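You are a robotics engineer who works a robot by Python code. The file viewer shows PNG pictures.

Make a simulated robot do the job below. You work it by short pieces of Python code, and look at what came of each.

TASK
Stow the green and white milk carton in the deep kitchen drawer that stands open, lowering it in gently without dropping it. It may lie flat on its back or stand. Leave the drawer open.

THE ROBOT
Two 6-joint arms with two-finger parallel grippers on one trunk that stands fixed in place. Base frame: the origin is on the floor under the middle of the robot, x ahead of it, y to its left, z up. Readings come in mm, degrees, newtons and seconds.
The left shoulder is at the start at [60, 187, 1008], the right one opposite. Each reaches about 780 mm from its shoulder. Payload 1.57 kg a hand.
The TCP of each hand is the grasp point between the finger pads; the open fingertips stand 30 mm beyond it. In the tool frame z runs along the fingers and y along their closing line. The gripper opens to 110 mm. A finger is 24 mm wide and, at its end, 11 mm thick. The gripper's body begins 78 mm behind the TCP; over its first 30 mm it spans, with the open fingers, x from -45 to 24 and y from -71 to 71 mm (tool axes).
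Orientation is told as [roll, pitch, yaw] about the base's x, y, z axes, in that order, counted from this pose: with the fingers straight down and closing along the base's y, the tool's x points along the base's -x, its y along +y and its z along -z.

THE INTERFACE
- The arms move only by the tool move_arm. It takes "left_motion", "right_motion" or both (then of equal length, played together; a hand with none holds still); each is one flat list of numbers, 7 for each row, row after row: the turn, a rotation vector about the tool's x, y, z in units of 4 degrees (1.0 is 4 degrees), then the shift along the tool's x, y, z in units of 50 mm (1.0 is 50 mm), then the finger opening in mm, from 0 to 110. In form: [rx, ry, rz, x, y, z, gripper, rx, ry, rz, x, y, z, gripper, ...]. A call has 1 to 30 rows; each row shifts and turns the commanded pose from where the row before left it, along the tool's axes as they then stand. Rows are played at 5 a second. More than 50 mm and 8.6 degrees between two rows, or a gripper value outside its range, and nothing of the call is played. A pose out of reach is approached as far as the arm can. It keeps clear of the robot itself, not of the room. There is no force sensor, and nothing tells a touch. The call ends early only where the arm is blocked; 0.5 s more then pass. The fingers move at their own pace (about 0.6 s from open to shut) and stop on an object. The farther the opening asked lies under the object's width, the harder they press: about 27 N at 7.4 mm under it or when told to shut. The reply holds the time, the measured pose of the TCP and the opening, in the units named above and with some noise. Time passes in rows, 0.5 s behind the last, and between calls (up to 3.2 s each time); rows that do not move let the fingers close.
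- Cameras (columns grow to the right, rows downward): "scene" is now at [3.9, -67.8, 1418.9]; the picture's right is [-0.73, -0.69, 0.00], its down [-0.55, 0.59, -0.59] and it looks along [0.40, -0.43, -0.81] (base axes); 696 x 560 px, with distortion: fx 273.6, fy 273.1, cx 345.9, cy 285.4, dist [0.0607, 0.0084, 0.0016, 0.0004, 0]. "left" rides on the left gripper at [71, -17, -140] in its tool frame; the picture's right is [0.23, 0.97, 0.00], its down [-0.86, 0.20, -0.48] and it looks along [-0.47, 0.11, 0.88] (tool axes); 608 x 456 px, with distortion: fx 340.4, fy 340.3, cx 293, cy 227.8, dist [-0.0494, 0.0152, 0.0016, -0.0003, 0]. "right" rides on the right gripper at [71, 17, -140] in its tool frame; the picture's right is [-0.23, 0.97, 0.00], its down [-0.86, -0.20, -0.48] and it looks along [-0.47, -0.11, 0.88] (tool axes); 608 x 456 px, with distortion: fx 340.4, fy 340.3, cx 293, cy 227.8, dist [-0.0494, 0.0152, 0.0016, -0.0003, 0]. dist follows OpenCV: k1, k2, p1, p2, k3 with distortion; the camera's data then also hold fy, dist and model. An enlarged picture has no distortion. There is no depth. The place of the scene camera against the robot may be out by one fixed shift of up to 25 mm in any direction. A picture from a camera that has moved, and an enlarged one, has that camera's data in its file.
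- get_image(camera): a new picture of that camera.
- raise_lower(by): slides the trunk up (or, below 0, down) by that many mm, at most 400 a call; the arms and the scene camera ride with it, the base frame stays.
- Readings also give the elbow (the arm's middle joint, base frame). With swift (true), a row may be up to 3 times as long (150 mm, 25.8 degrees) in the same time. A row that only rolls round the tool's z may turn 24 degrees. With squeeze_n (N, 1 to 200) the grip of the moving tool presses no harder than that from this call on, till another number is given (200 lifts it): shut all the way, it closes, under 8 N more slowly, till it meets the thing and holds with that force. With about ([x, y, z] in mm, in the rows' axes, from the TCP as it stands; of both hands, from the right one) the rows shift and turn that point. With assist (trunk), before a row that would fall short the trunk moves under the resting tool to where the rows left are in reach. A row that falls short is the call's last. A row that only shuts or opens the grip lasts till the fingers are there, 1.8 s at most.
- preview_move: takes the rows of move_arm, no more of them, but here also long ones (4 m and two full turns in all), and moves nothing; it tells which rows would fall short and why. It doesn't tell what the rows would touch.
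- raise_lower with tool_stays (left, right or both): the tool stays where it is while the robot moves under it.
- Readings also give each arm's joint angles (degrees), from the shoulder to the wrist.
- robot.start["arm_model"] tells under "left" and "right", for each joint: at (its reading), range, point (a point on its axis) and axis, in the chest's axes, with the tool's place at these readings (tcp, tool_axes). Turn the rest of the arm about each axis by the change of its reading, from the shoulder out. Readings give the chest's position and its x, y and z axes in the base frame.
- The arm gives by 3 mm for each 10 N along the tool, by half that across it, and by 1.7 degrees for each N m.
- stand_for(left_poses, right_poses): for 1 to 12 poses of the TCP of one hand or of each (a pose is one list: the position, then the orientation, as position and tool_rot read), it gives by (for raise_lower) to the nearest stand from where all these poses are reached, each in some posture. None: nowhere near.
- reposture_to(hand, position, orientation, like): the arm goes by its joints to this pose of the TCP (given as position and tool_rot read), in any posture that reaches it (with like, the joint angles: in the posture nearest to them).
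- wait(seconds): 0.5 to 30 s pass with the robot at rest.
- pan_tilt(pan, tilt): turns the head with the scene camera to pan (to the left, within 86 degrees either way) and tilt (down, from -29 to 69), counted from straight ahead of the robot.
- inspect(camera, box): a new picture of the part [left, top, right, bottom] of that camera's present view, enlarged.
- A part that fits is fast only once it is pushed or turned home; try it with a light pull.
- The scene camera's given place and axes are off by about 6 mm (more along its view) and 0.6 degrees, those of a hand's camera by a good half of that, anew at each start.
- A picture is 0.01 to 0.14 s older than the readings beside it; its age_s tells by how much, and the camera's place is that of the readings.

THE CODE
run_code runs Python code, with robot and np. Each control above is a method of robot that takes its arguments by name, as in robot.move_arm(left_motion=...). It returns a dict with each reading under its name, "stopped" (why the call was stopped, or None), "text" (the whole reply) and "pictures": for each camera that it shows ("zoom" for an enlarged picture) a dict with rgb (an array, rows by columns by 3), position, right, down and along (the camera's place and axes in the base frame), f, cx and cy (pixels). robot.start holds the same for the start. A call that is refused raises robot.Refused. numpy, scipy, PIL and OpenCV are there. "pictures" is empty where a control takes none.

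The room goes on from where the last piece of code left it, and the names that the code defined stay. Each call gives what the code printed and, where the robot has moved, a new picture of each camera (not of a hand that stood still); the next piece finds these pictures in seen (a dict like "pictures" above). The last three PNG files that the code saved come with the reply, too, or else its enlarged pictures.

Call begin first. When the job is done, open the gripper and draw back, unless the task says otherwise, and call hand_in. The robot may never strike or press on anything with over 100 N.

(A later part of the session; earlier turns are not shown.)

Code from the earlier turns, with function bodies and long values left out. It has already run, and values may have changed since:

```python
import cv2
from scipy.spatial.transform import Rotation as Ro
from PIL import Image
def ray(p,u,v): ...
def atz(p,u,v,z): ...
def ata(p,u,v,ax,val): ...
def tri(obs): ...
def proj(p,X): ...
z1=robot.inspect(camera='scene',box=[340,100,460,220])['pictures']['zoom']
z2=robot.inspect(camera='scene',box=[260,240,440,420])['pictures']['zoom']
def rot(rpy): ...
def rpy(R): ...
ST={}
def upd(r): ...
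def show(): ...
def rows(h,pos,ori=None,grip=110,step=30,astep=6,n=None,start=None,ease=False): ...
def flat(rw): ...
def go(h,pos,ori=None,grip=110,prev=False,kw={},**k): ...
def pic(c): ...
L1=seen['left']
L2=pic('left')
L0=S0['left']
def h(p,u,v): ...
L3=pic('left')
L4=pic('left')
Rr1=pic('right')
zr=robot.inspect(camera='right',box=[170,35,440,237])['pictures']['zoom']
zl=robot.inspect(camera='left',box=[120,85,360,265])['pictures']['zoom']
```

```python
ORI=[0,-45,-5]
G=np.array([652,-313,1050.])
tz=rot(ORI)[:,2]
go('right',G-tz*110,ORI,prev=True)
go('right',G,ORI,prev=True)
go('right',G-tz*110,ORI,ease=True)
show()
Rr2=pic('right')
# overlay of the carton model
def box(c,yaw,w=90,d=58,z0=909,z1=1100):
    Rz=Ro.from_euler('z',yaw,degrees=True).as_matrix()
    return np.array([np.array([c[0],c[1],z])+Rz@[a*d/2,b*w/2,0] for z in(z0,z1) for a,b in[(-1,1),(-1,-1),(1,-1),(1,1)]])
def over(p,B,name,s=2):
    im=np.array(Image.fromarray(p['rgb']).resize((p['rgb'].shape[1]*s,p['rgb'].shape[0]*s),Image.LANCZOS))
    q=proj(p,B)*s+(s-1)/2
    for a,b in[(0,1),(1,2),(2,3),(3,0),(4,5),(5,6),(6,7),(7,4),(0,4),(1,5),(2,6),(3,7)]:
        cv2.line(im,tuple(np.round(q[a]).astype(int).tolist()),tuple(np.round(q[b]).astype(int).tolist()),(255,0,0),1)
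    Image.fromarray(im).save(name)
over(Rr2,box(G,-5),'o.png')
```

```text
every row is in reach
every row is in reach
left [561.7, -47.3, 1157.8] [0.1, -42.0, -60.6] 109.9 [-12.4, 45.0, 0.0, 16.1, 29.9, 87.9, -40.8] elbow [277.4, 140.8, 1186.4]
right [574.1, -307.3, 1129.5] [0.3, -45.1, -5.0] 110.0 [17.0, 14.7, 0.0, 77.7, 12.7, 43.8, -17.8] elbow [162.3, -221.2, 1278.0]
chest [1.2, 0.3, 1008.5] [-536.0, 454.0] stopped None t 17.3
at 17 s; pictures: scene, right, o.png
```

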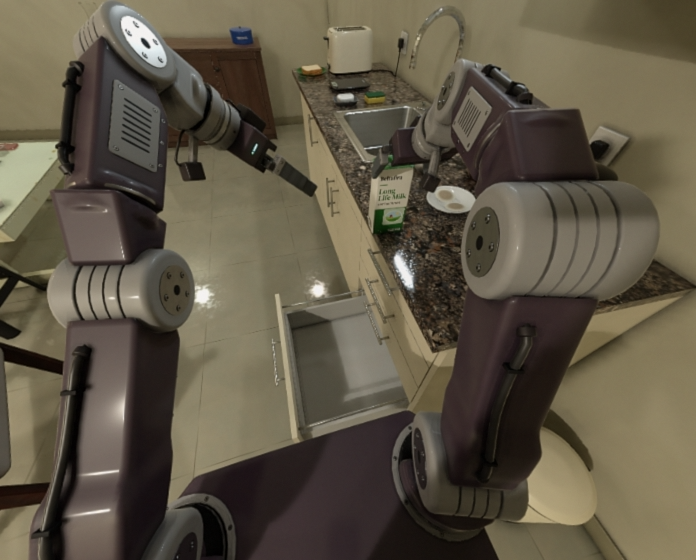

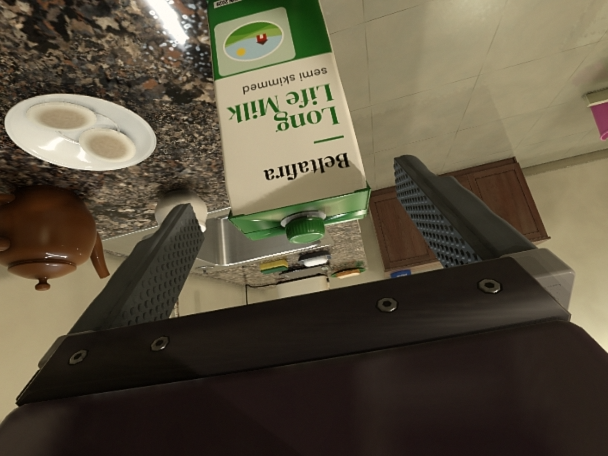

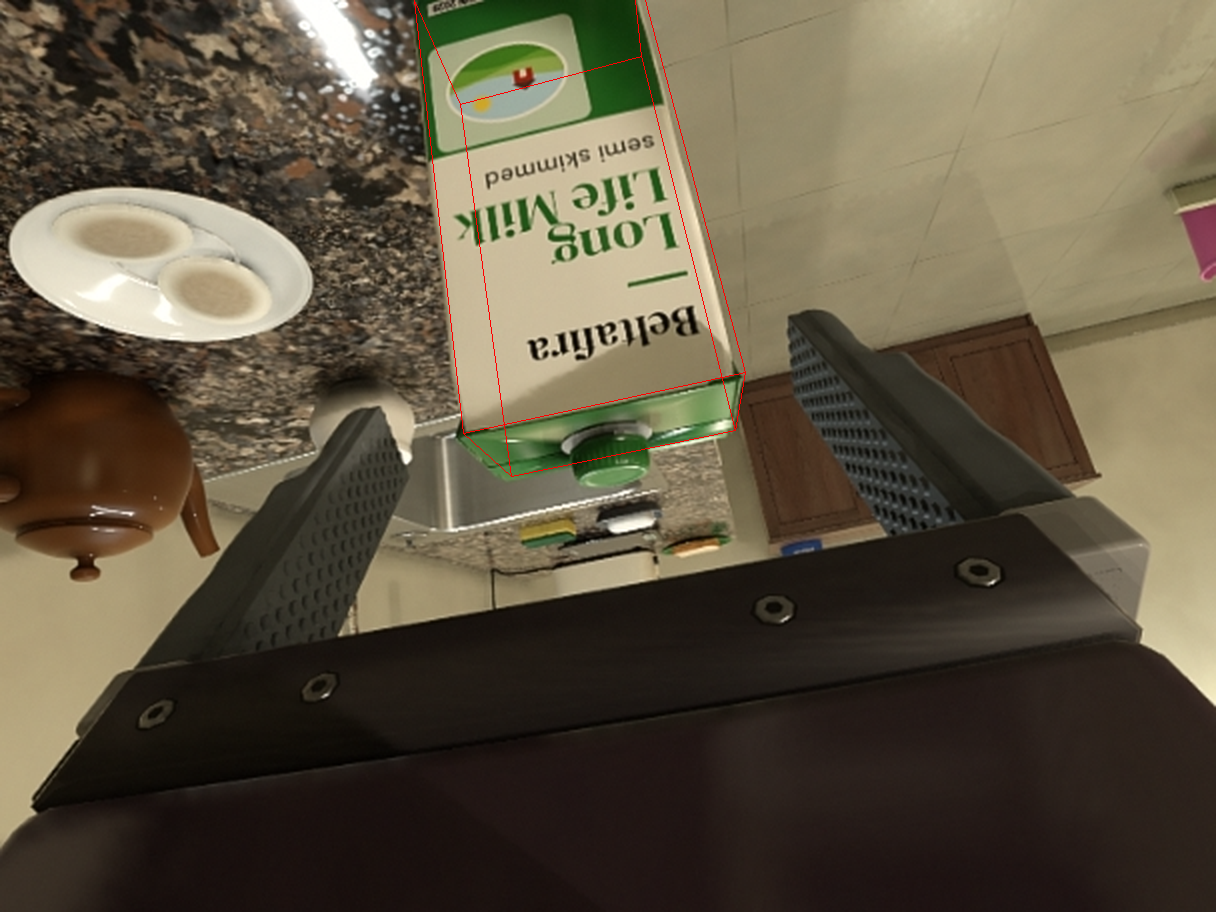

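```python
P=np.array(ST['right_position']);R=rot(ST['right_tool_rot'])
print(proj(Rr2,[P+R@np.array(v) for v in[(8,55,30),(8,-55,30),(-8,55,30),(-8,-55,30)]])*2)
G=np.array([652,-314,1050.])
go('right',G-tz*55,ORI,ease=True,step=20)
show()
Rr3=pic('right')
over(Rr3,box(G,-5),'o.png')
zl=robot.inspect(camera='left',box=[100,130,340,310])['pictures']['zoom']
```

```text
[[790.1 324.3]
 [386.  412.8]
 [795.5 380.7]
 [406.3 462.5]]
left [562.0, -47.3, 1157.6] [0.1, -42.0, -60.6] 109.9 [-12.4, 45.0, 0.0, 16.1, 29.9, 87.9, -40.8] elbow [277.4, 140.8, 1186.4]
right [614.4, -308.8, 1087.6] [0.3, -45.1, -4.9] 110.0 [15.7, 23.0, 0.0, 74.4, 12.7, 38.5, -17.6] elbow [197.5, -228.6, 1259.2]
chest [1.6, -1.1, 1008.9] [-536.0, 454.0] stopped None t 19.4
at 19 s; pictures: scene, right, o.png
```

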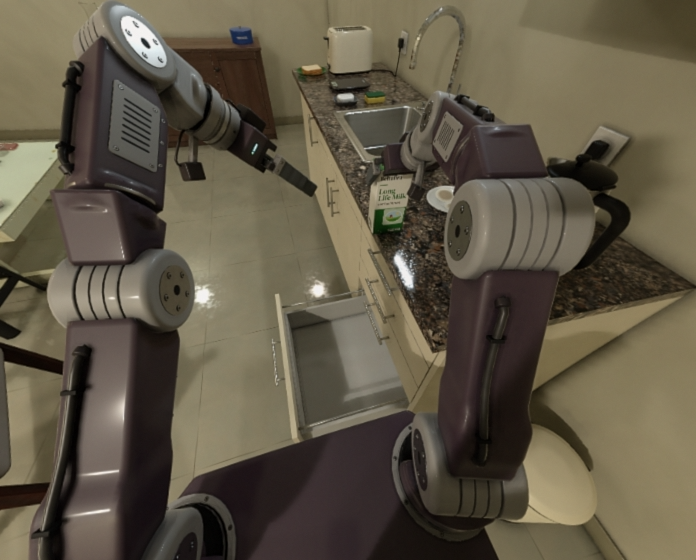

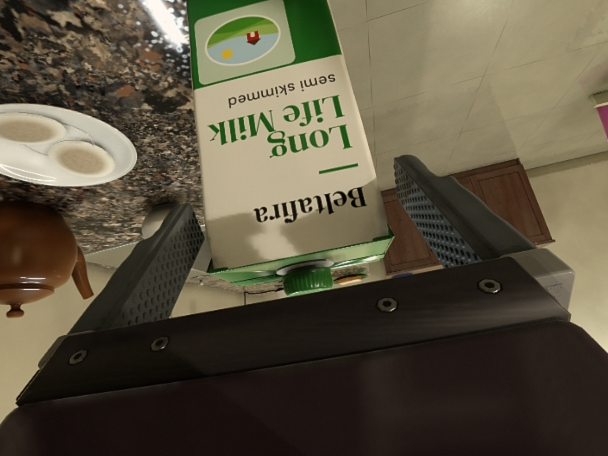

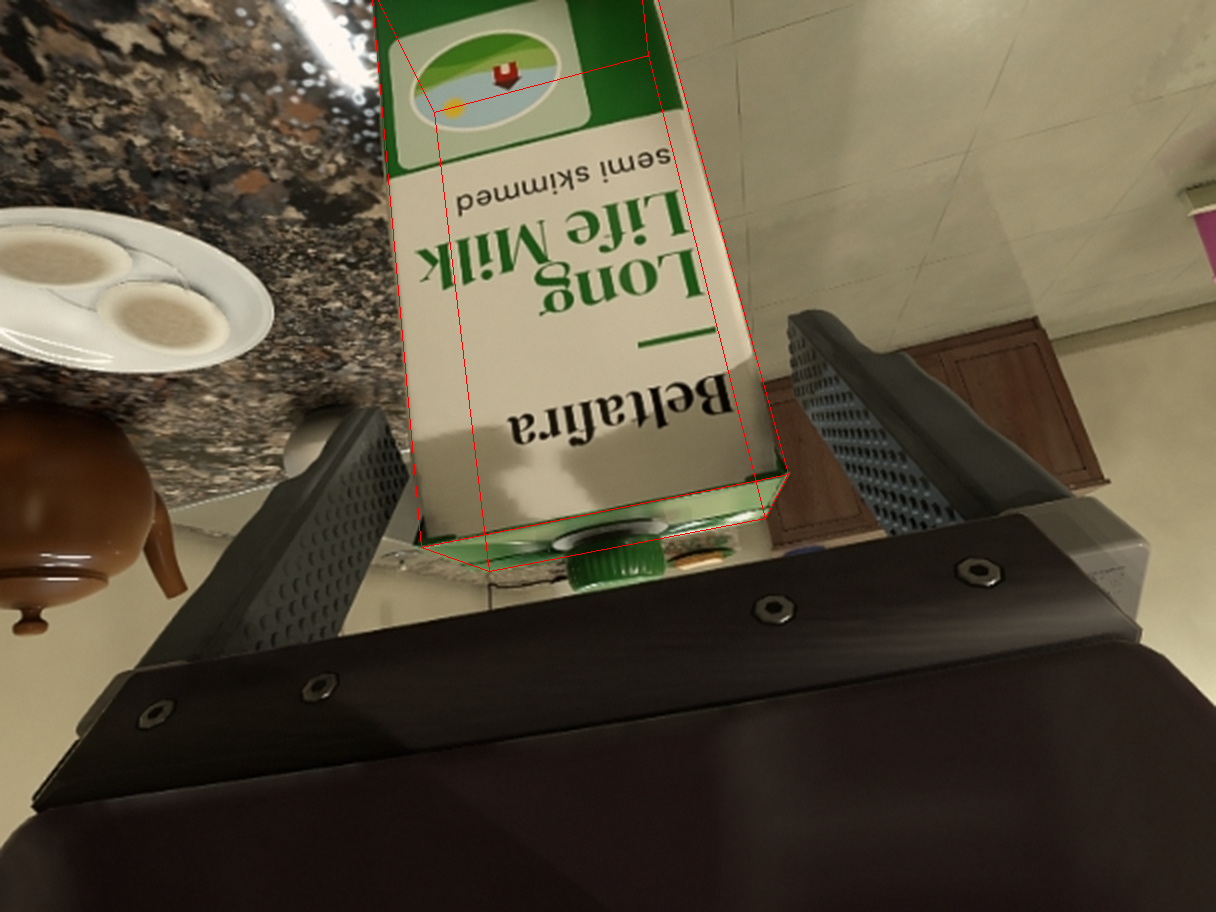

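```python
go('right',G,ORI,ease=True,step=20)
show()
Rr4=pic('right')
over(Rr4,box(G,-5),'o.png')
zl=robot.inspect(camera='left',box=[100,130,340,310])['pictures']['zoom']
Image.fromarray(zl['rgb'][::-1,::-1]).save('zl.png')
```

```text
left [562.0, -47.3, 1157.8] [0.1, -42.0, -60.6] 109.9 [-12.4, 44.9, 0.0, 16.1, 29.9, 87.9, -40.8] elbow [277.4, 140.8, 1186.4]
right [652.8, -315.1, 1049.2] [-0.4, -44.9, -5.0] 110.0 [14.7, 32.1, 0.0, 67.9, 11.1, 35.8, -16.0] elbow [231.4, -230.4, 1232.3]
chest [1.7, -1.0, 1008.9] [-536.0, 454.0] stopped None t 21.1
at 21 s; pictures: scene, right, o.png, zl.png
```

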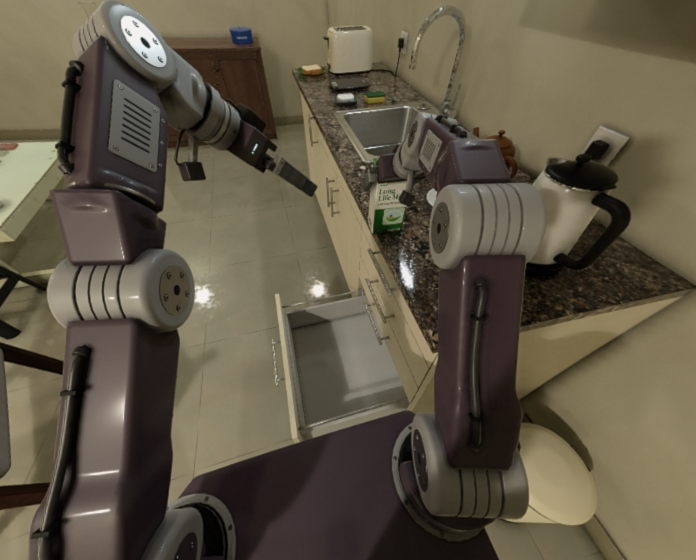

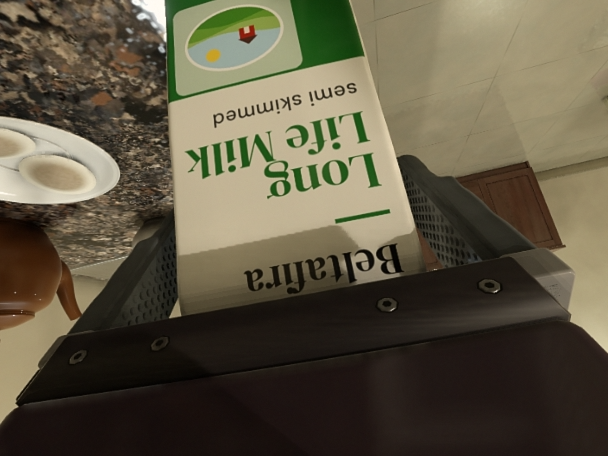

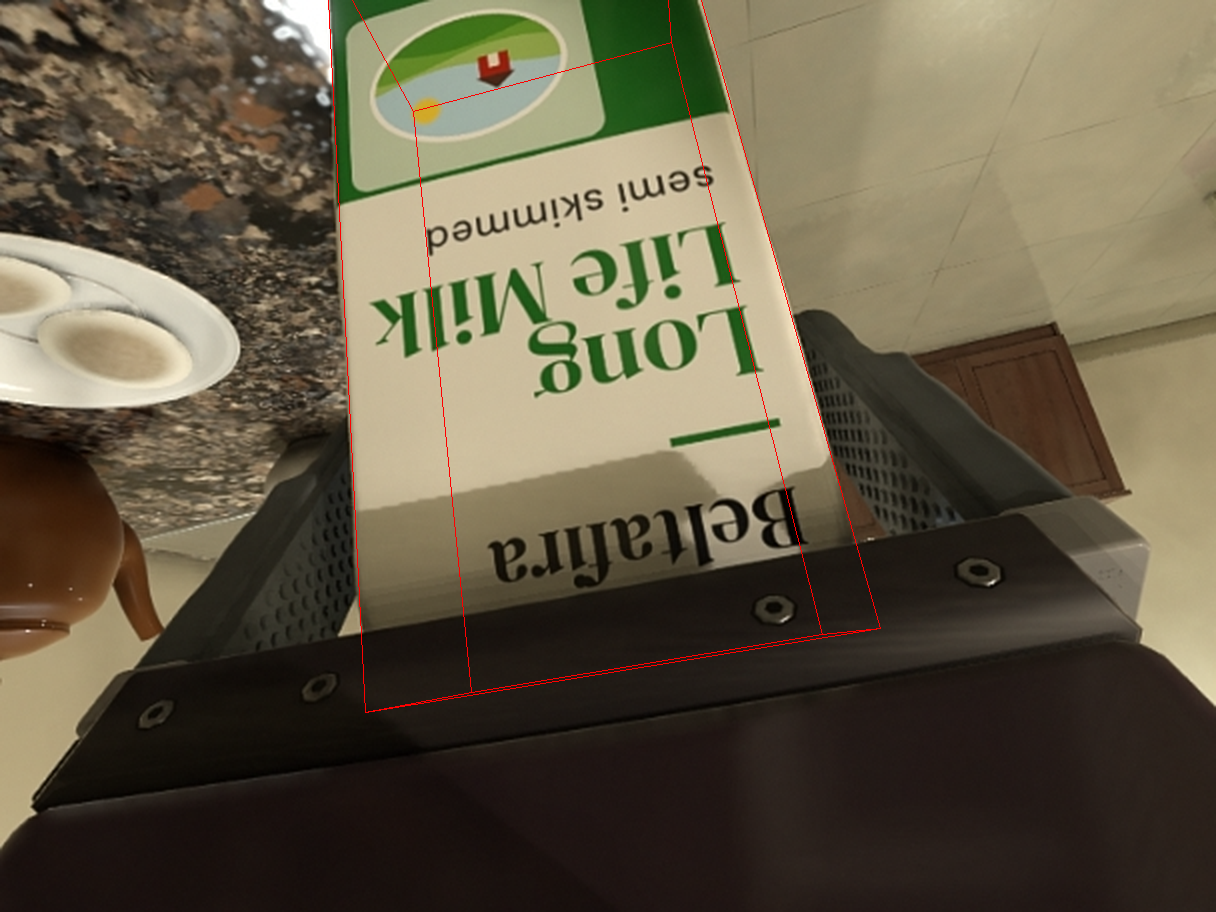

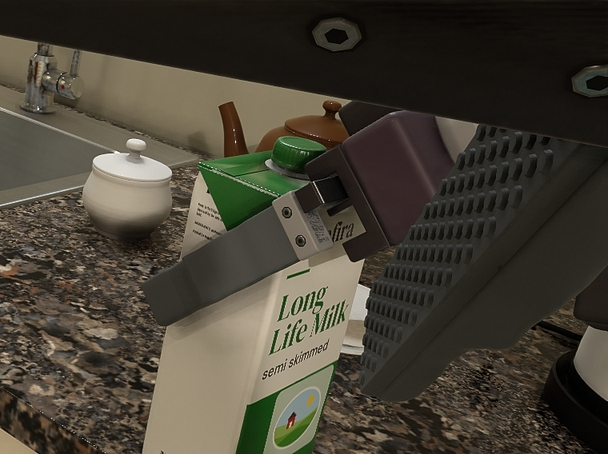

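```python
Z=[0]*6
upd(robot.move_arm(right_motion=flat([Z+[g] for g in(104,98,94,90,86,80,0,0)])))
show()
Gp=np.array(ST['right_position']);Gr=list(ST['right_tool_rot'])
Rg=pic('right'); Lg=pic('left')
go('right',Gp+[0,0,28],None,grip=0,ease=True,step=8)
upd(robot.wait(seconds=1))
show()
Rh=pic('right'); Lh=pic('left')
zl=robot.inspect(camera='left',box=[120,70,390,272])['pictures']['zoom']
Image.fromarray(zl['rgb'][::-1,::-1]).save('zl.png')
Image.fromarray(np.hstack([Rg['rgb'],Rh['rgb']])).save('cmp.png')
```

```text
left [562.2, -47.2, 1157.7] [0.1, -42.0, -60.6] 109.9 [-12.4, 44.9, 0.0, 16.1, 29.9, 87.9, -40.8] elbow [280.6, 139.6, 1189.5]
right [652.8, -315.4, 1049.6] [-0.1, -45.2, -5.1] 88.3 [14.9, 31.9, 0.0, 68.2, 11.6, 35.5, -16.4] elbow [234.8, -231.3, 1234.6]
chest [1.9, -0.9, 1008.9] [-536.0, 454.0] stopped None t 23.7
left [562.1, -48.1, 1158.3] [0.1, -42.0, -60.6] 109.9 [-12.4, 45.2, 0.0, 15.6, 29.9, 88.2, -40.6] elbow [279.5, 139.5, 1187.0]
right [652.6, -313.4, 1076.4] [-0.1, -44.9, -5.1] 88.3 [14.6, 32.0, 0.0, 61.7, 9.8, 41.9, -14.0] elbow [233.2, -232.6, 1235.2]
chest [2.4, -0.1, 1009.9] [-536.0, 454.0] stopped None t 26.4
at 26 s; pictures: scene, right, zl.png, cmp.png
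```

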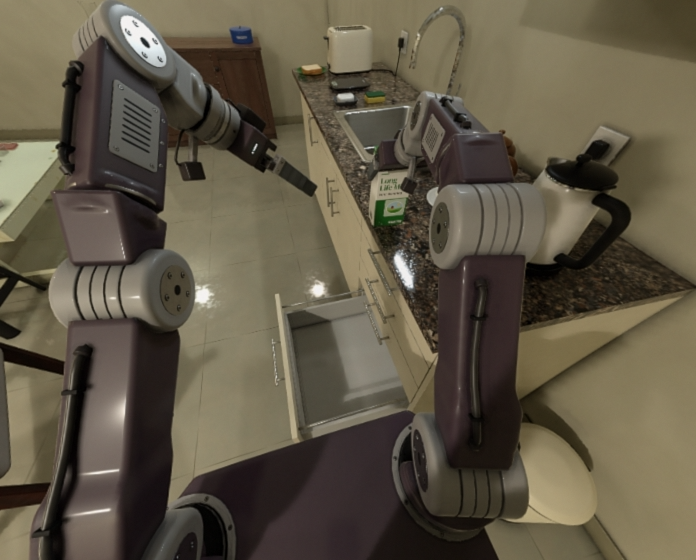

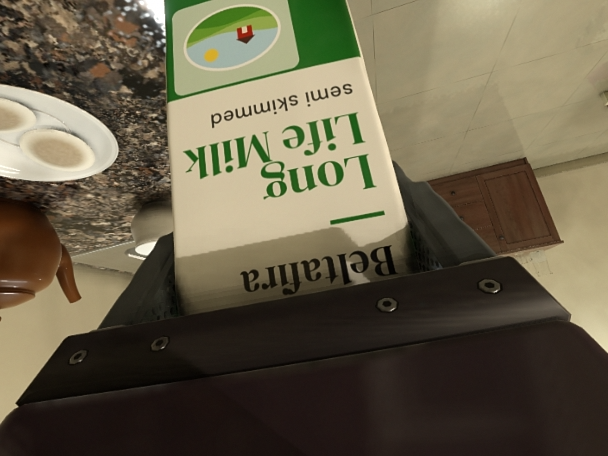

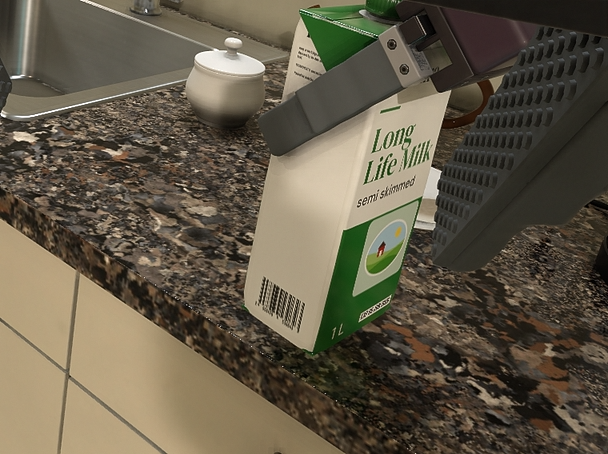

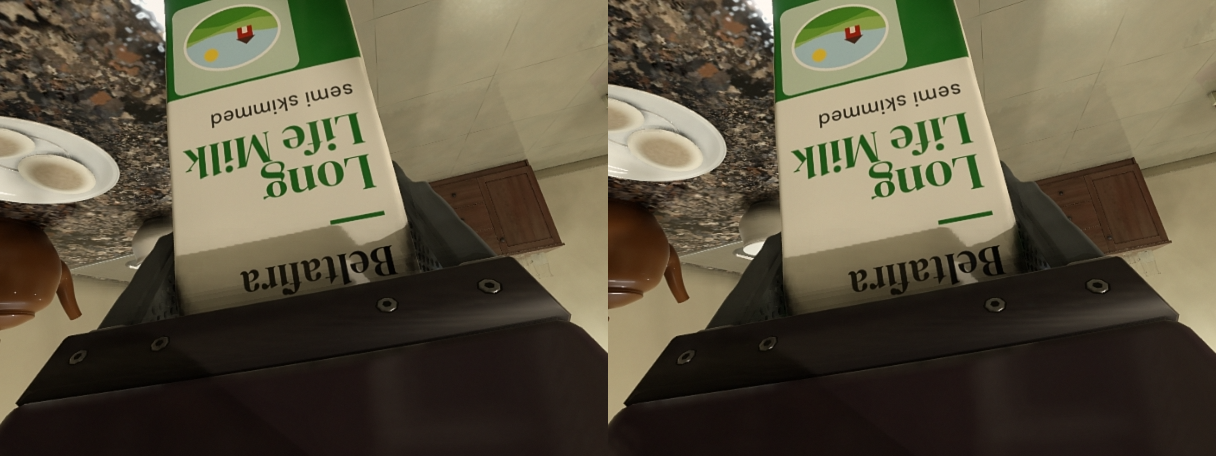

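```python
go('left',[400,200,1130],[0,-12,-55],prev=True)
go('left',[400,200,1130],[0,-12,-55])
go('right',[640,-110,1080],[0,-45,-5],grip=0,prev=True)
go('right',[640,-110,1080],[0,-45,-5],grip=0,ease=True,step=18)
show()
print(robot.stand_for(right_poses=[[640,-110,330,0,-45,-5]])['text'])
```

```text
every row is in reach
every row is in reach
left [400.3, 201.7, 1127.6] [-0.2, -12.4, -54.6] 109.9 [10.4, 8.0, 0.0, 71.1, 11.3, 95.5, -63.5] elbow [132.2, 201.7, 1286.4]
right [640.4, -111.4, 1078.6] [-0.3, -45.0, -4.6] 88.3 [-12.6, 27.9, 0.0, 67.9, -18.8, 42.0, 26.6] elbow [217.6, -151.9, 1247.9]
chest [2.5, -0.3, 1007.9] [-536.0, 454.0] stopped None t 33.6
by: -400.0
at 34 s; pictures: scene, right, left
```

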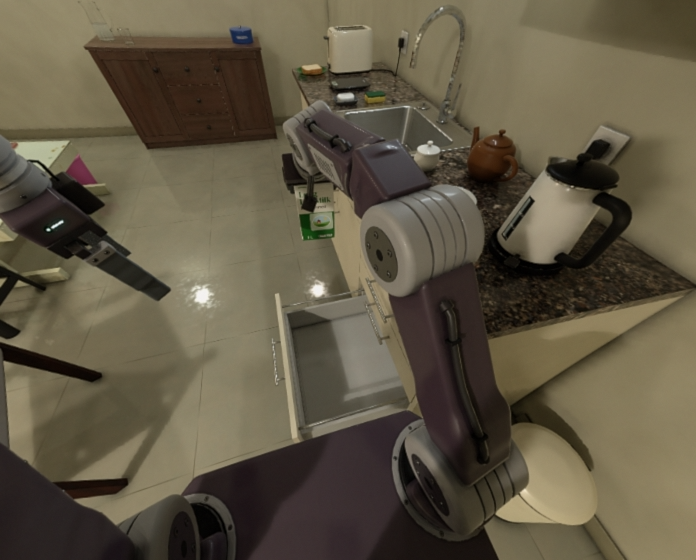

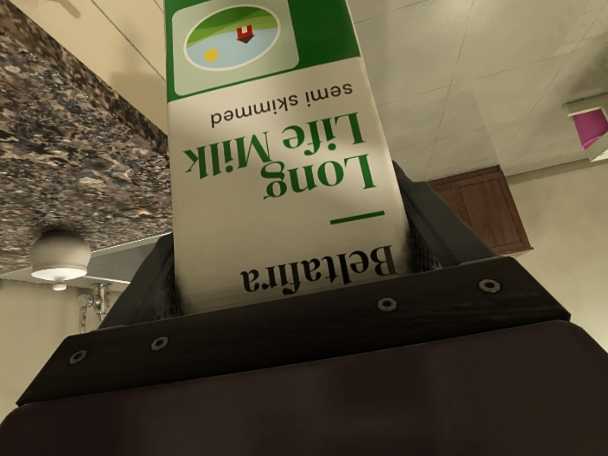

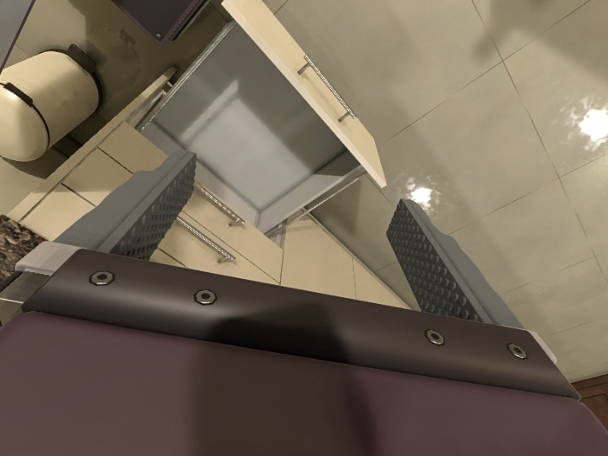

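```python
L5=seen['left']
upd(robot.raise_lower(by=-100)); show()
upd(robot.raise_lower(by=-150)); show()
Ra=pic('right'); La=pic('left'); Sa=pic('scene')
```

```text
left [401.0, 201.0, 1029.4] [-0.1, -12.4, -54.6] 109.9 [10.5, 8.1, 0.0, 71.1, 11.3, 95.4, -63.5] elbow [132.6, 203.5, 1186.2]
right [638.5, -111.9, 981.3] [-0.3, -45.2, -4.7] 88.3 [-12.7, 27.7, 0.0, 68.3, -18.9, 41.8, 26.8] elbow [219.4, -152.9, 1145.0]
chest [2.0, 0.9, 908.9] [-436.0, 554.0] stopped None t 35.4
left [399.9, 202.7, 877.6] [-0.2, -12.4, -54.6] 109.9 [10.4, 7.9, 0.0, 71.6, 11.3, 95.0, -63.5] elbow [129.8, 200.4, 1037.6]
right [640.1, -111.5, 830.0] [-0.3, -45.2, -4.7] 88.3 [-12.6, 27.8, 0.0, 68.3, -18.9, 41.6, 26.8] elbow [219.8, -152.4, 996.4]
chest [1.6, -0.6, 759.0] [-286.0, 704.0] stopped None t 37.8
at 38 s; pictures: scene, right, left
```

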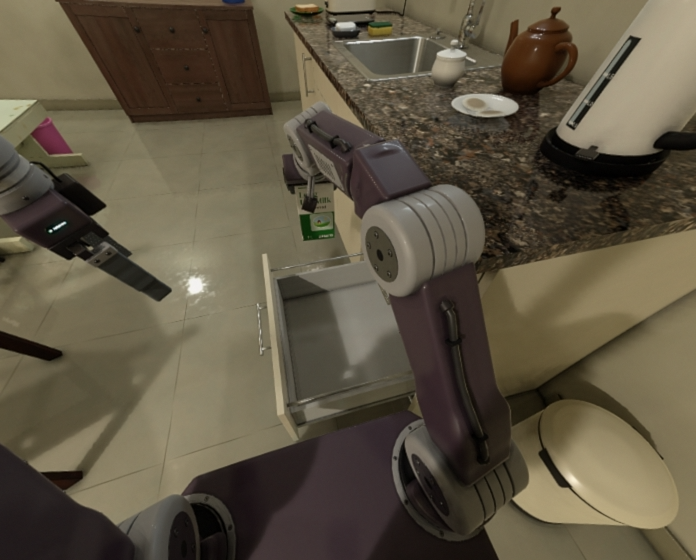

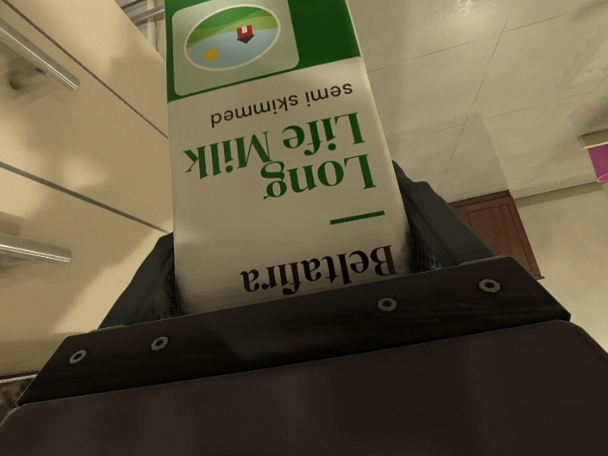

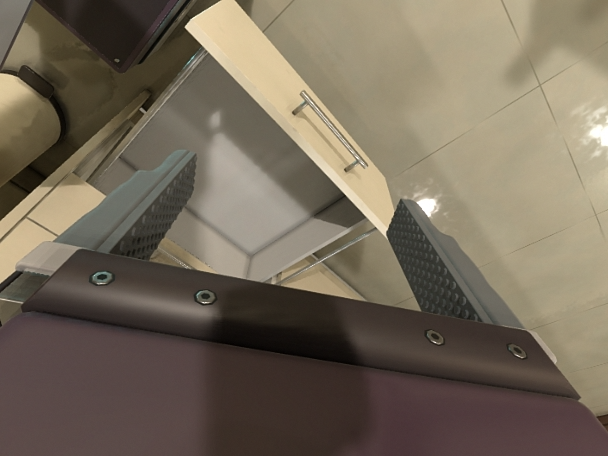

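```python
upd(robot.raise_lower(by=-140)); show()
Sb=pic('scene')
Image.fromarray(Sb['rgb']).save('sb.png')
if not ST['stopped']:
    upd(robot.raise_lower(by=-120)); show()
```

```text
left [398.9, 200.6, 738.9] [-0.1, -12.4, -54.6] 109.9 [10.4, 7.9, 0.0, 71.4, 11.3, 95.3, -63.5] elbow [128.9, 200.1, 898.4]
right [638.8, -112.5, 690.3] [-0.3, -45.2, -4.7] 88.3 [-12.6, 27.8, 0.0, 68.4, -19.0, 41.6, 26.9] elbow [219.5, -149.9, 855.3]
chest [2.0, -0.3, 618.8] [-146.0, 844.0] stopped None t 40.1
left [399.5, 201.3, 617.0] [-0.1, -12.4, -54.6] 109.9 [10.4, 7.9, 0.0, 71.3, 11.3, 95.3, -63.5] elbow [133.0, 200.3, 777.2]
right [639.6, -111.3, 570.7] [-0.3, -45.2, -4.7] 88.3 [-12.7, 27.8, 0.0, 68.0, -18.9, 41.9, 26.7] elbow [221.4, -153.7, 734.3]
chest [1.4, -0.2, 498.2] [-26.0, 964.0] stopped None t 42.1
at 42 s; pictures: scene, right, left, sb.png
```

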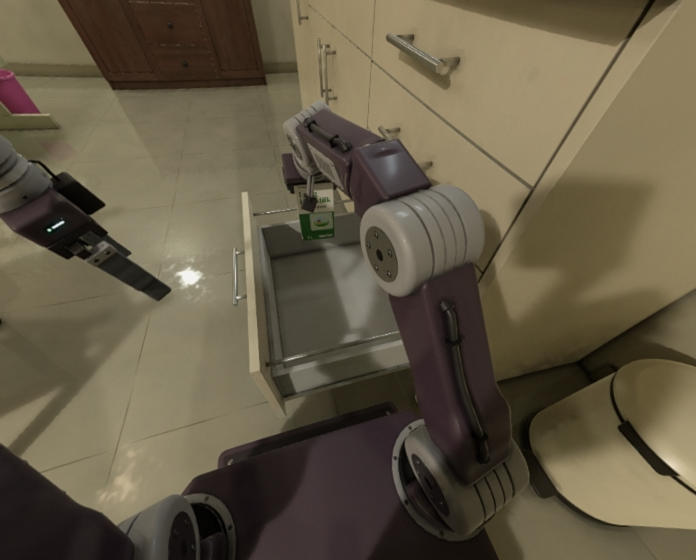

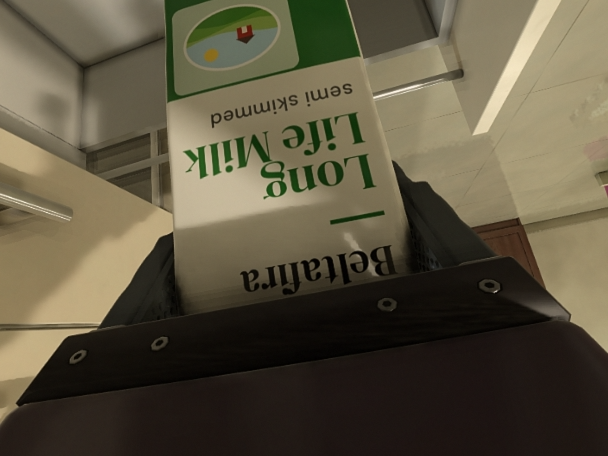

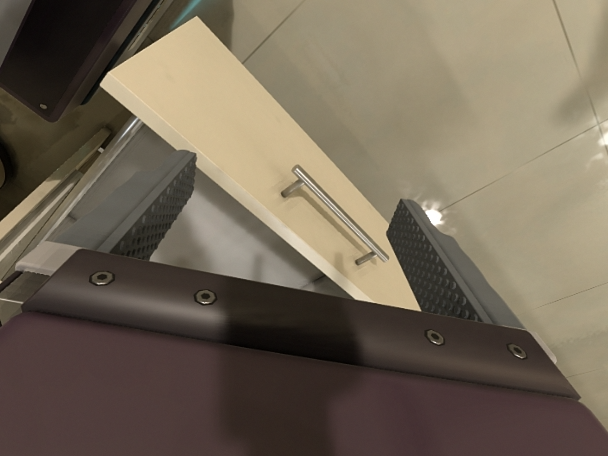

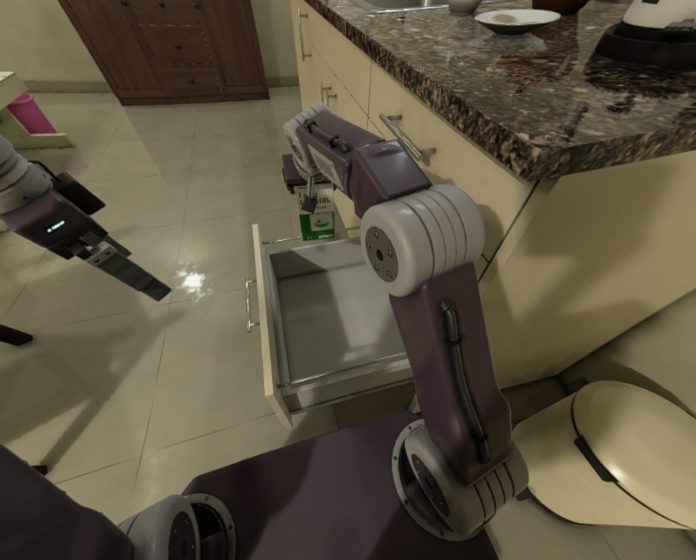

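```python
Rb=pic('right'); Sc=pic('scene')
za=robot.inspect(camera='right',box=[0,0,200,150])['pictures']['zoom']
zb=robot.inspect(camera='right',box=[340,0,540,150])['pictures']['zoom']
go('left',[470,85,570],[0,-12,-42],prev=True)
go('left',[470,85,570],[0,-12,-42],ease=True)
show()
L6=pic('left')
Image.fromarray(L6['rgb']).resize((1216,912),Image.LANCZOS).save('L6.png')
Image.fromarray(np.hstack([za['rgb'],zb['rgb']])).save('zab.png')
Image.fromarray(np.hstack([L5['rgb'][100:320,150:400],La['rgb'][100:320,150:400]])).resize((1500,660),Image.LANCZOS).save('L5a.png')
```

```text
every row is in reach
left [470.6, 86.2, 571.8] [0.1, -11.9, -42.3] 109.9 [-10.4, 20.2, 0.0, 64.7, 6.1, 84.8, -31.9] elbow [192.4, 162.9, 752.6]
right [639.4, -111.2, 569.7] [-0.3, -45.0, -4.7] 88.3 [-12.7, 27.8, 0.0, 68.1, -18.9, 41.9, 26.8] elbow [221.4, -153.7, 734.3]
chest [1.6, -0.3, 498.1] [-26.0, 964.0] stopped None t 44.4
at 44 s; pictures: scene, left, L6.png, zab.png, L5a.png
```

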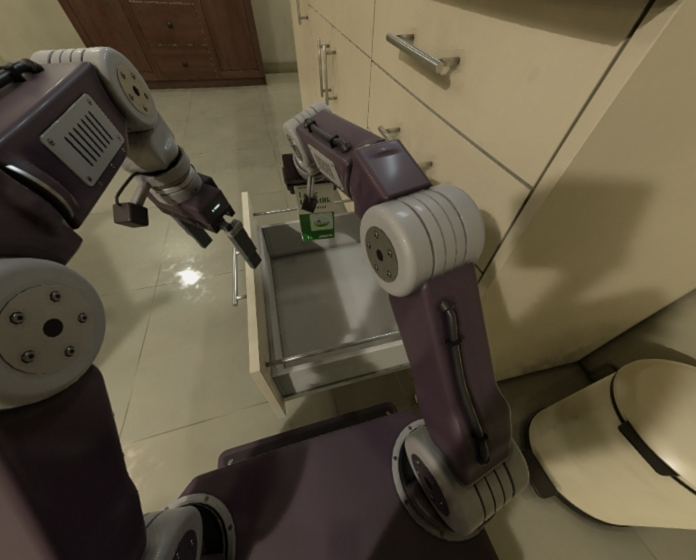

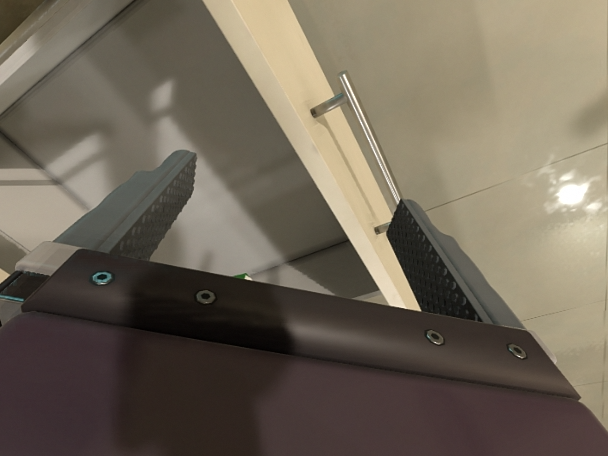

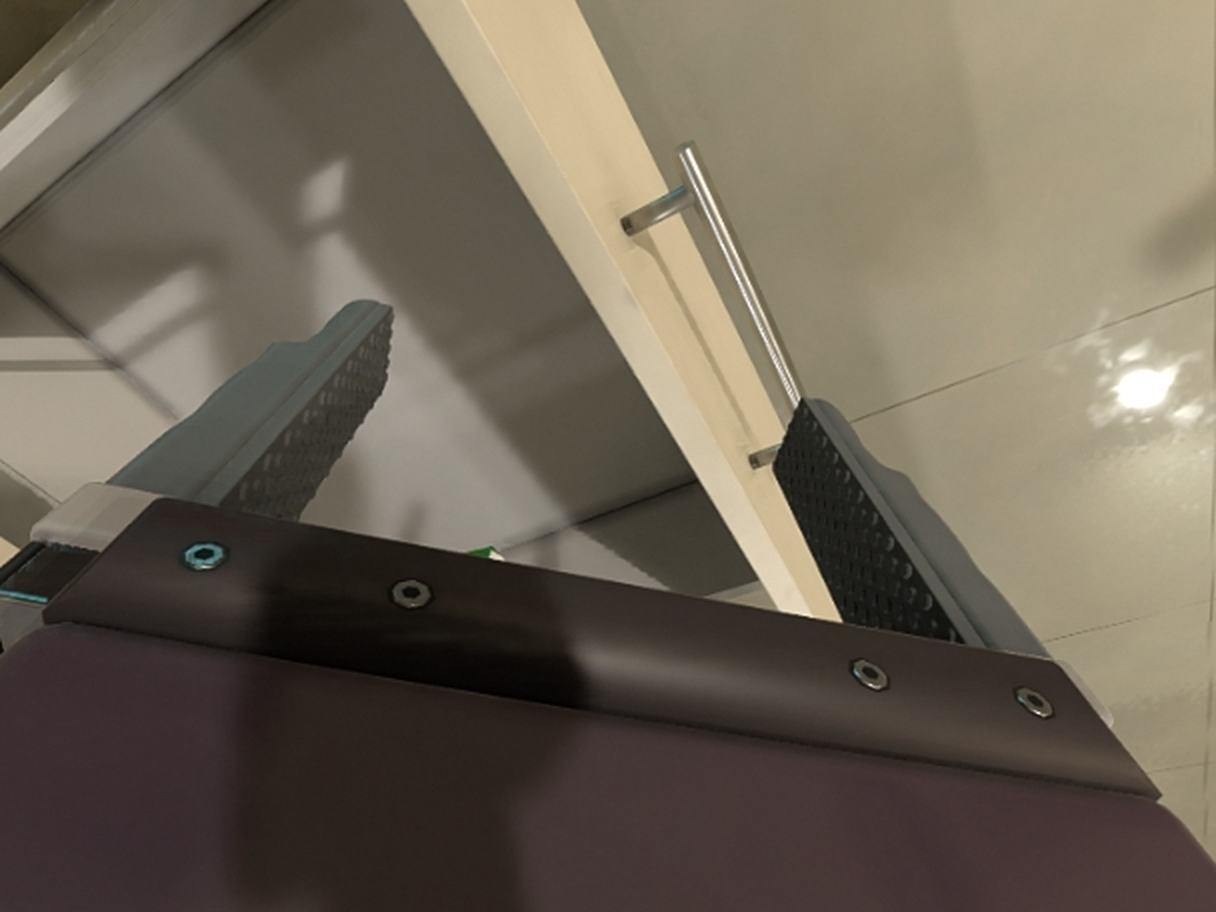

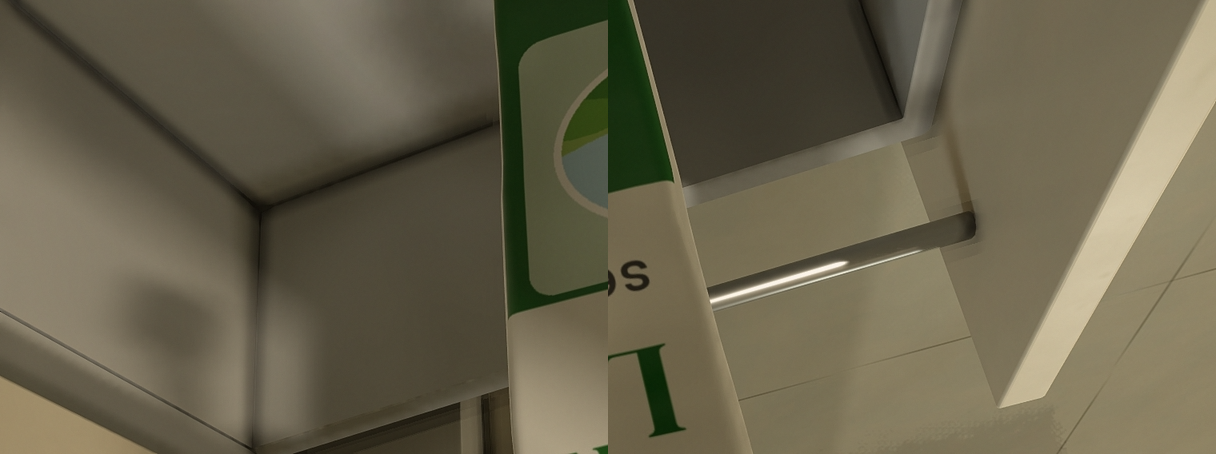

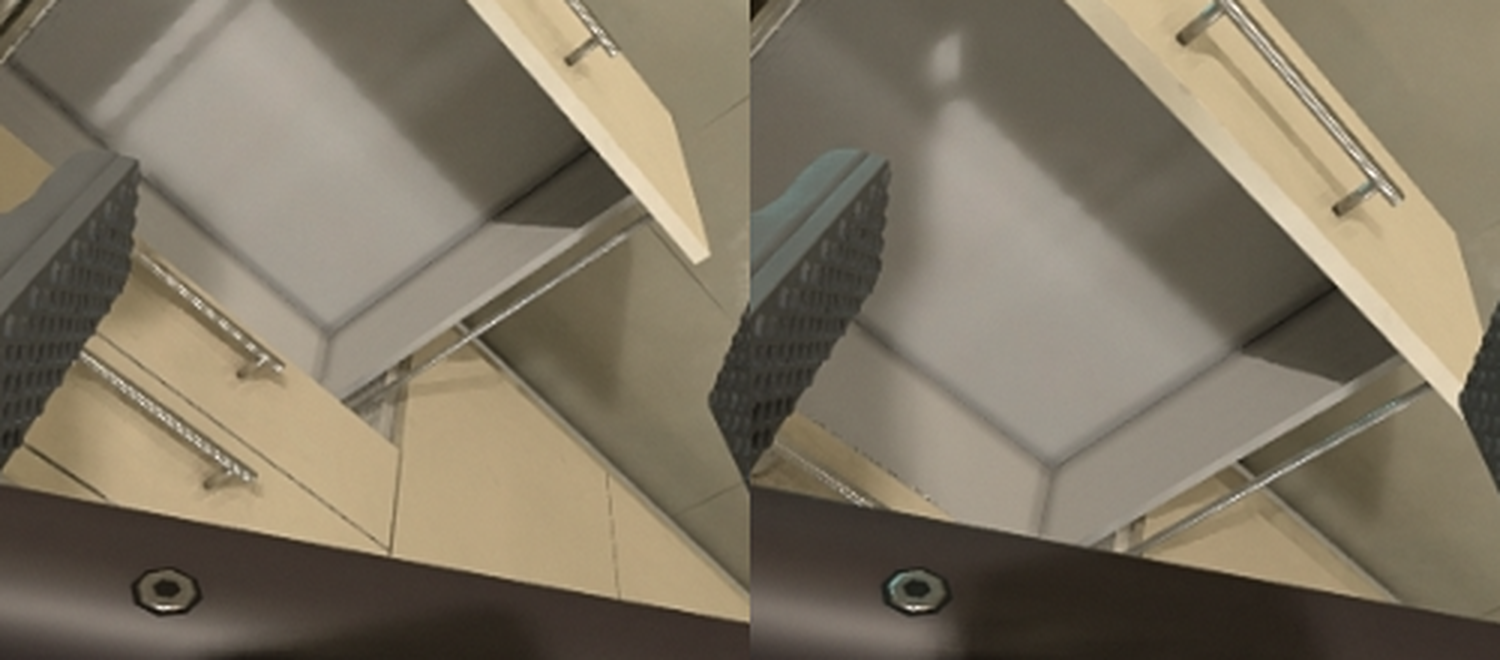

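```python
o1=(L5,150+(331-1)/3,100+(335-1)/3); o2=(La,150+(1052-750-1)/3,100+(468-1)/3); o3=(za,263,208)
print('far back floor',tri([o1,o2,o3]),tri([o1,o3]),tri([o2,o3]))
print('far front floor',tri([h(L0,574,411),h(L1,546,411),h(L2,637,356),(Sc,269,258),(z2,166,197)]))
print('rail far',tri([h(L0,579,471),h(L1,546,481),h(L2,648,458),(zb,972-608,224)]))
print('front top',tri([h(L0,575,513),h(L1,539,529),h(L2,640,520),(zb,1000-608,407)]))
print('wall top',tri([h(L0,573,449),h(L1,542,456),h(L2,638,423),(zb,903-608,119)]))
for z in(170,180,190): print(z,atz(L6,348,239,z),atz(L6,285,263,z),atz(za,263,208,z),atz(za,490,125,z),atz(L2,318,178,z),atz(L2,140,138,z))
go('right',[640,-110,310],[0,-45,-5],grip=0,prev=True)
```

```text
far back floor (array([ 816. , -409.8,  202.8]), array([4.3, 2.6, 5.8])) (array([ 813.7, -407.2,  208.3]), array([4.9, 4.9])) (array([ 821.1, -419. ,  194.5]), array([3.9, 3.9]))
far front floor (array([815.6,  55.2, 200.3]), array([0.3, 1.1, 4.3, 5.2, 2.7]))
rail far (array([828.5,  66. , 381.7]), array([2.5, 2.2, 1.9, 5.8]))
front top (array([864.6,  67.7, 439.8]), array([3.6, 2.1, 1.2, 5.8]))
wall top (array([820.7,  54.2, 333.3]), array([3. , 4.3, 1.8, 6.9]))
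170 [839.5 -11.3 170. ] [ 842.5 -163.2  170. ] [ 843.2 -443.7  170. ] [ 843.7 -303.9  170. ] [832.6  55.9 170. ] [ 833.8 -408.8  170. ]
180 [830.8  -8.5 180. ] [ 833.7 -157.4  180. ] [ 835.3 -435.6  180. ] [ 835.9 -298.9  180. ] [826.7  54.1 180. ] [ 827.9 -404.6  180. ]
190 [822.1  -5.6 190. ] [ 825.  -151.6  190. ] [ 827.4 -427.5  190. ] [ 828. -294.  190.] [820.8  52.4 190. ] [ 821.9 -400.3  190. ]
every row is in reach
at 44 s; pictures: scene
```

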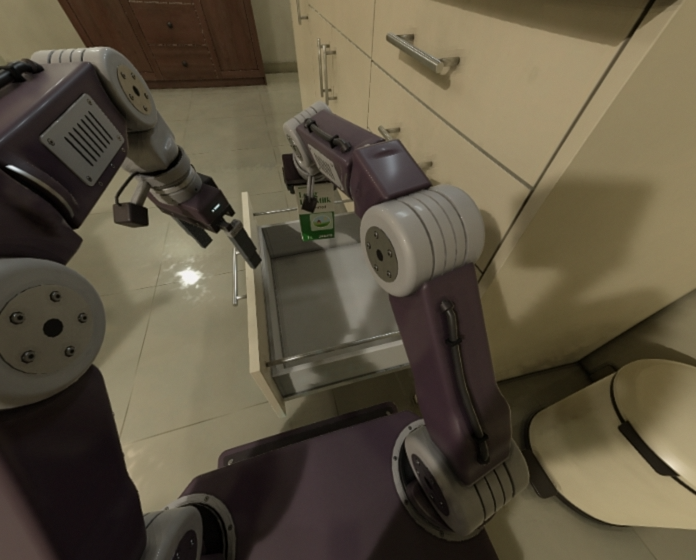

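```python
go('right',[645,-112,470],[0,-45,-6],grip=0,ease=True,step=14); show()
if not ST['stopped']:
    go('right',[645,-112,390],[0,-45,-6],grip=0,ease=True,step=8); show()
L7=pic('left')
def cbox():
    P=np.array(ST['right_position']);R=rot(ST['right_tool_rot'])
    B=box([652.8,-315.4],-5.1)
    return (B-Gp)@rot(Gr)@R.T+P
over(L7,cbox(),'o.png'); print(cbox())
```

```text
left [470.4, 86.3, 571.9] [0.2, -12.0, -42.3] 109.9 [-10.3, 20.1, 0.0, 64.9, 6.2, 84.7, -32.0] elbow [185.7, 164.7, 755.1]
right [645.4, -113.4, 469.4] [-0.3, -45.2, -5.6] 88.3 [-12.7, 32.5, 0.0, 83.1, -33.6, 24.4, 44.4] elbow [233.4, -147.6, 719.3]
chest [1.6, -0.3, 498.1] [-26.0, 964.0] stopped None t 47.8
left [470.4, 86.4, 571.9] [0.2, -12.0, -42.3] 109.9 [-10.3, 20.1, 0.0, 64.9, 6.2, 84.7, -32.0] elbow [185.7, 164.7, 755.1]
right [647.4, -110.1, 390.7] [0.2, -44.9, -6.3] 88.3 [-13.0, 39.8, 0.0, 89.2, -61.1, 15.3, 74.1] elbow [263.1, -142.2, 695.8]
chest [1.6, -0.3, 498.1] [-26.0, 964.0] stopped None t 51.2
[[ 622.7  -61.7  250.4]
 [ 613.1 -151.2  250.1]
 [ 670.8 -157.3  249.8]
 [ 680.3  -67.8  250.1]
 [ 623.6  -62.5  441.4]
 [ 614.  -152.   441.1]
 [ 671.7 -158.1  440.8]
 [ 681.3  -68.6  441.1]]
at 51 s; pictures: scene, right, o.png
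```

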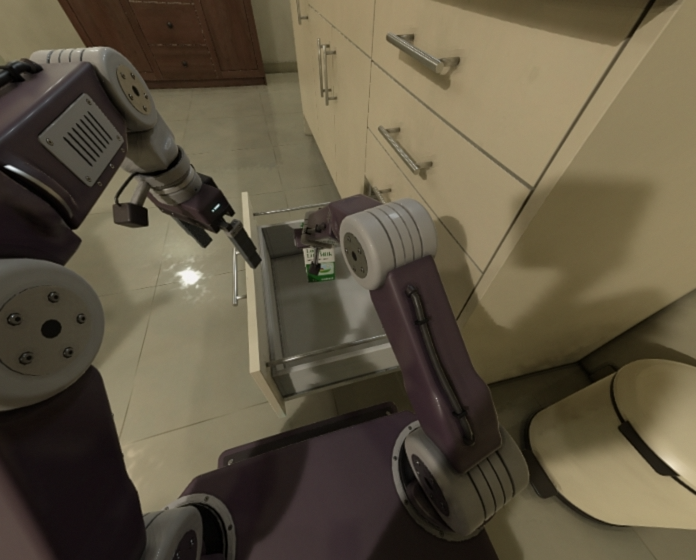

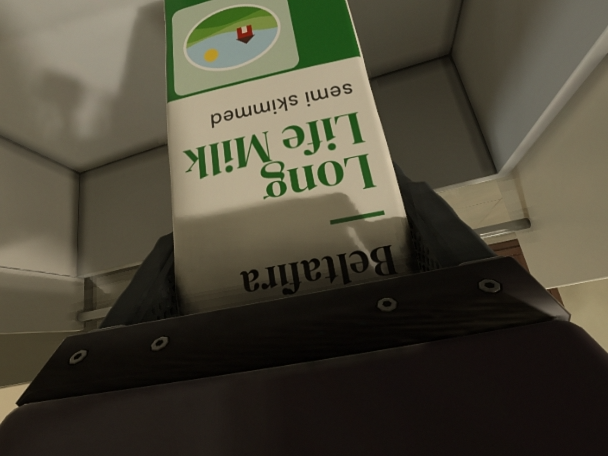

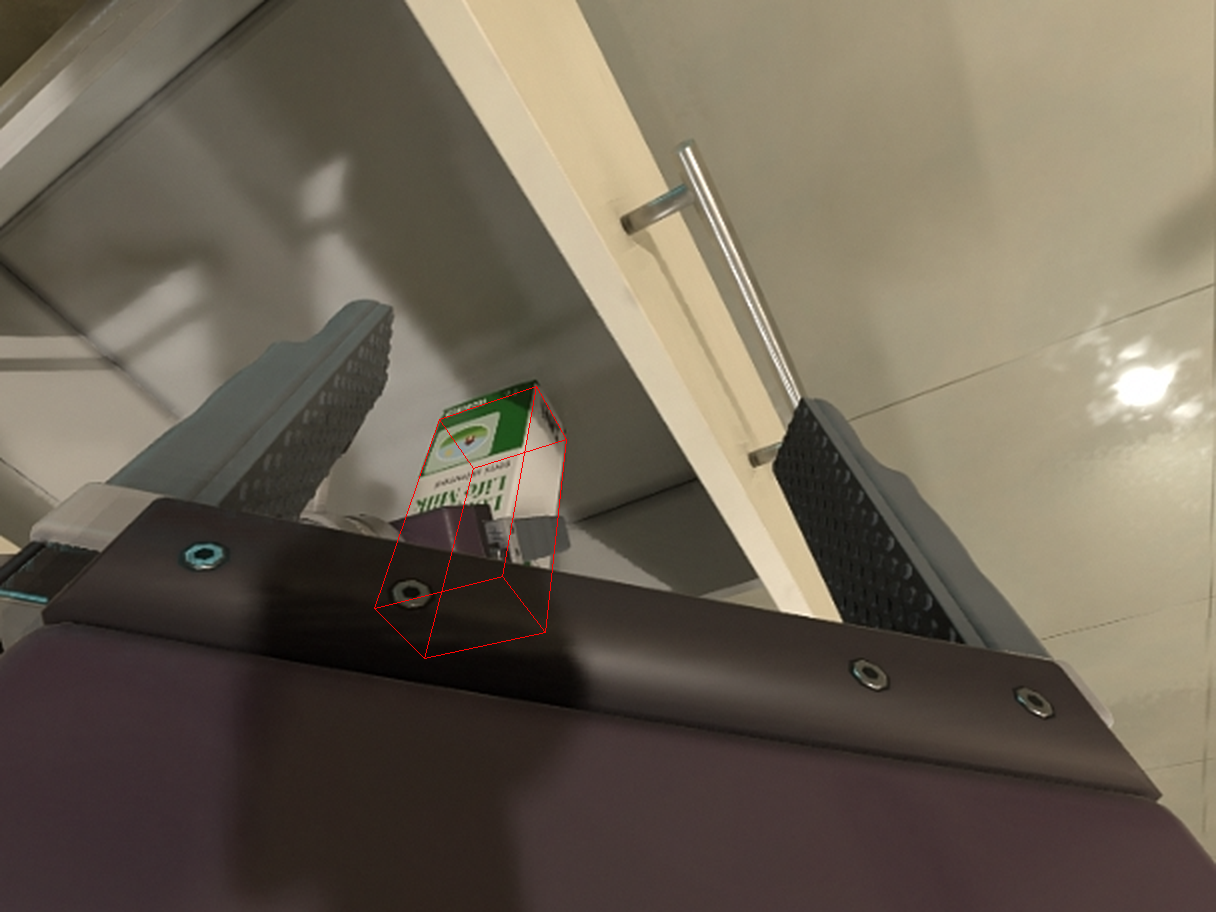

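```python
Rc=pic('right')
zc=robot.inspect(camera='right',box=[0,100,200,250])['pictures']['zoom']
zd=robot.inspect(camera='right',box=[350,30,570,195])['pictures']['zoom']
ze=robot.inspect(camera='left',box=[190,165,310,255])['pictures']['zoom']
print(tri([(za,263,208),(Rc,78.5,173)]))
print(tri([h(L0,574,411),h(L1,546,411),h(L2,637,356),(Rc,449,56)]))
print(tri([h(L2,637,356),(Rc,449,56)]))
print(tri([(zb,903-608,119),(Rc,497,173)]))
```

```text
(array([ 823.9, -427.5,  191.9]), array([2.5, 2.5]))
(array([821.4,  52.9, 190.1]), array([3.5, 3.9, 1.4, 8.1]))
(array([819.3,  48.2, 194.2]), array([4.3, 4.3]))
(array([833.5,  51.8, 327.8]), array([0.4, 0.4]))
at 51 s; pictures: 084_zoom.png, 085_zoom.png, 086_zoom.png
```

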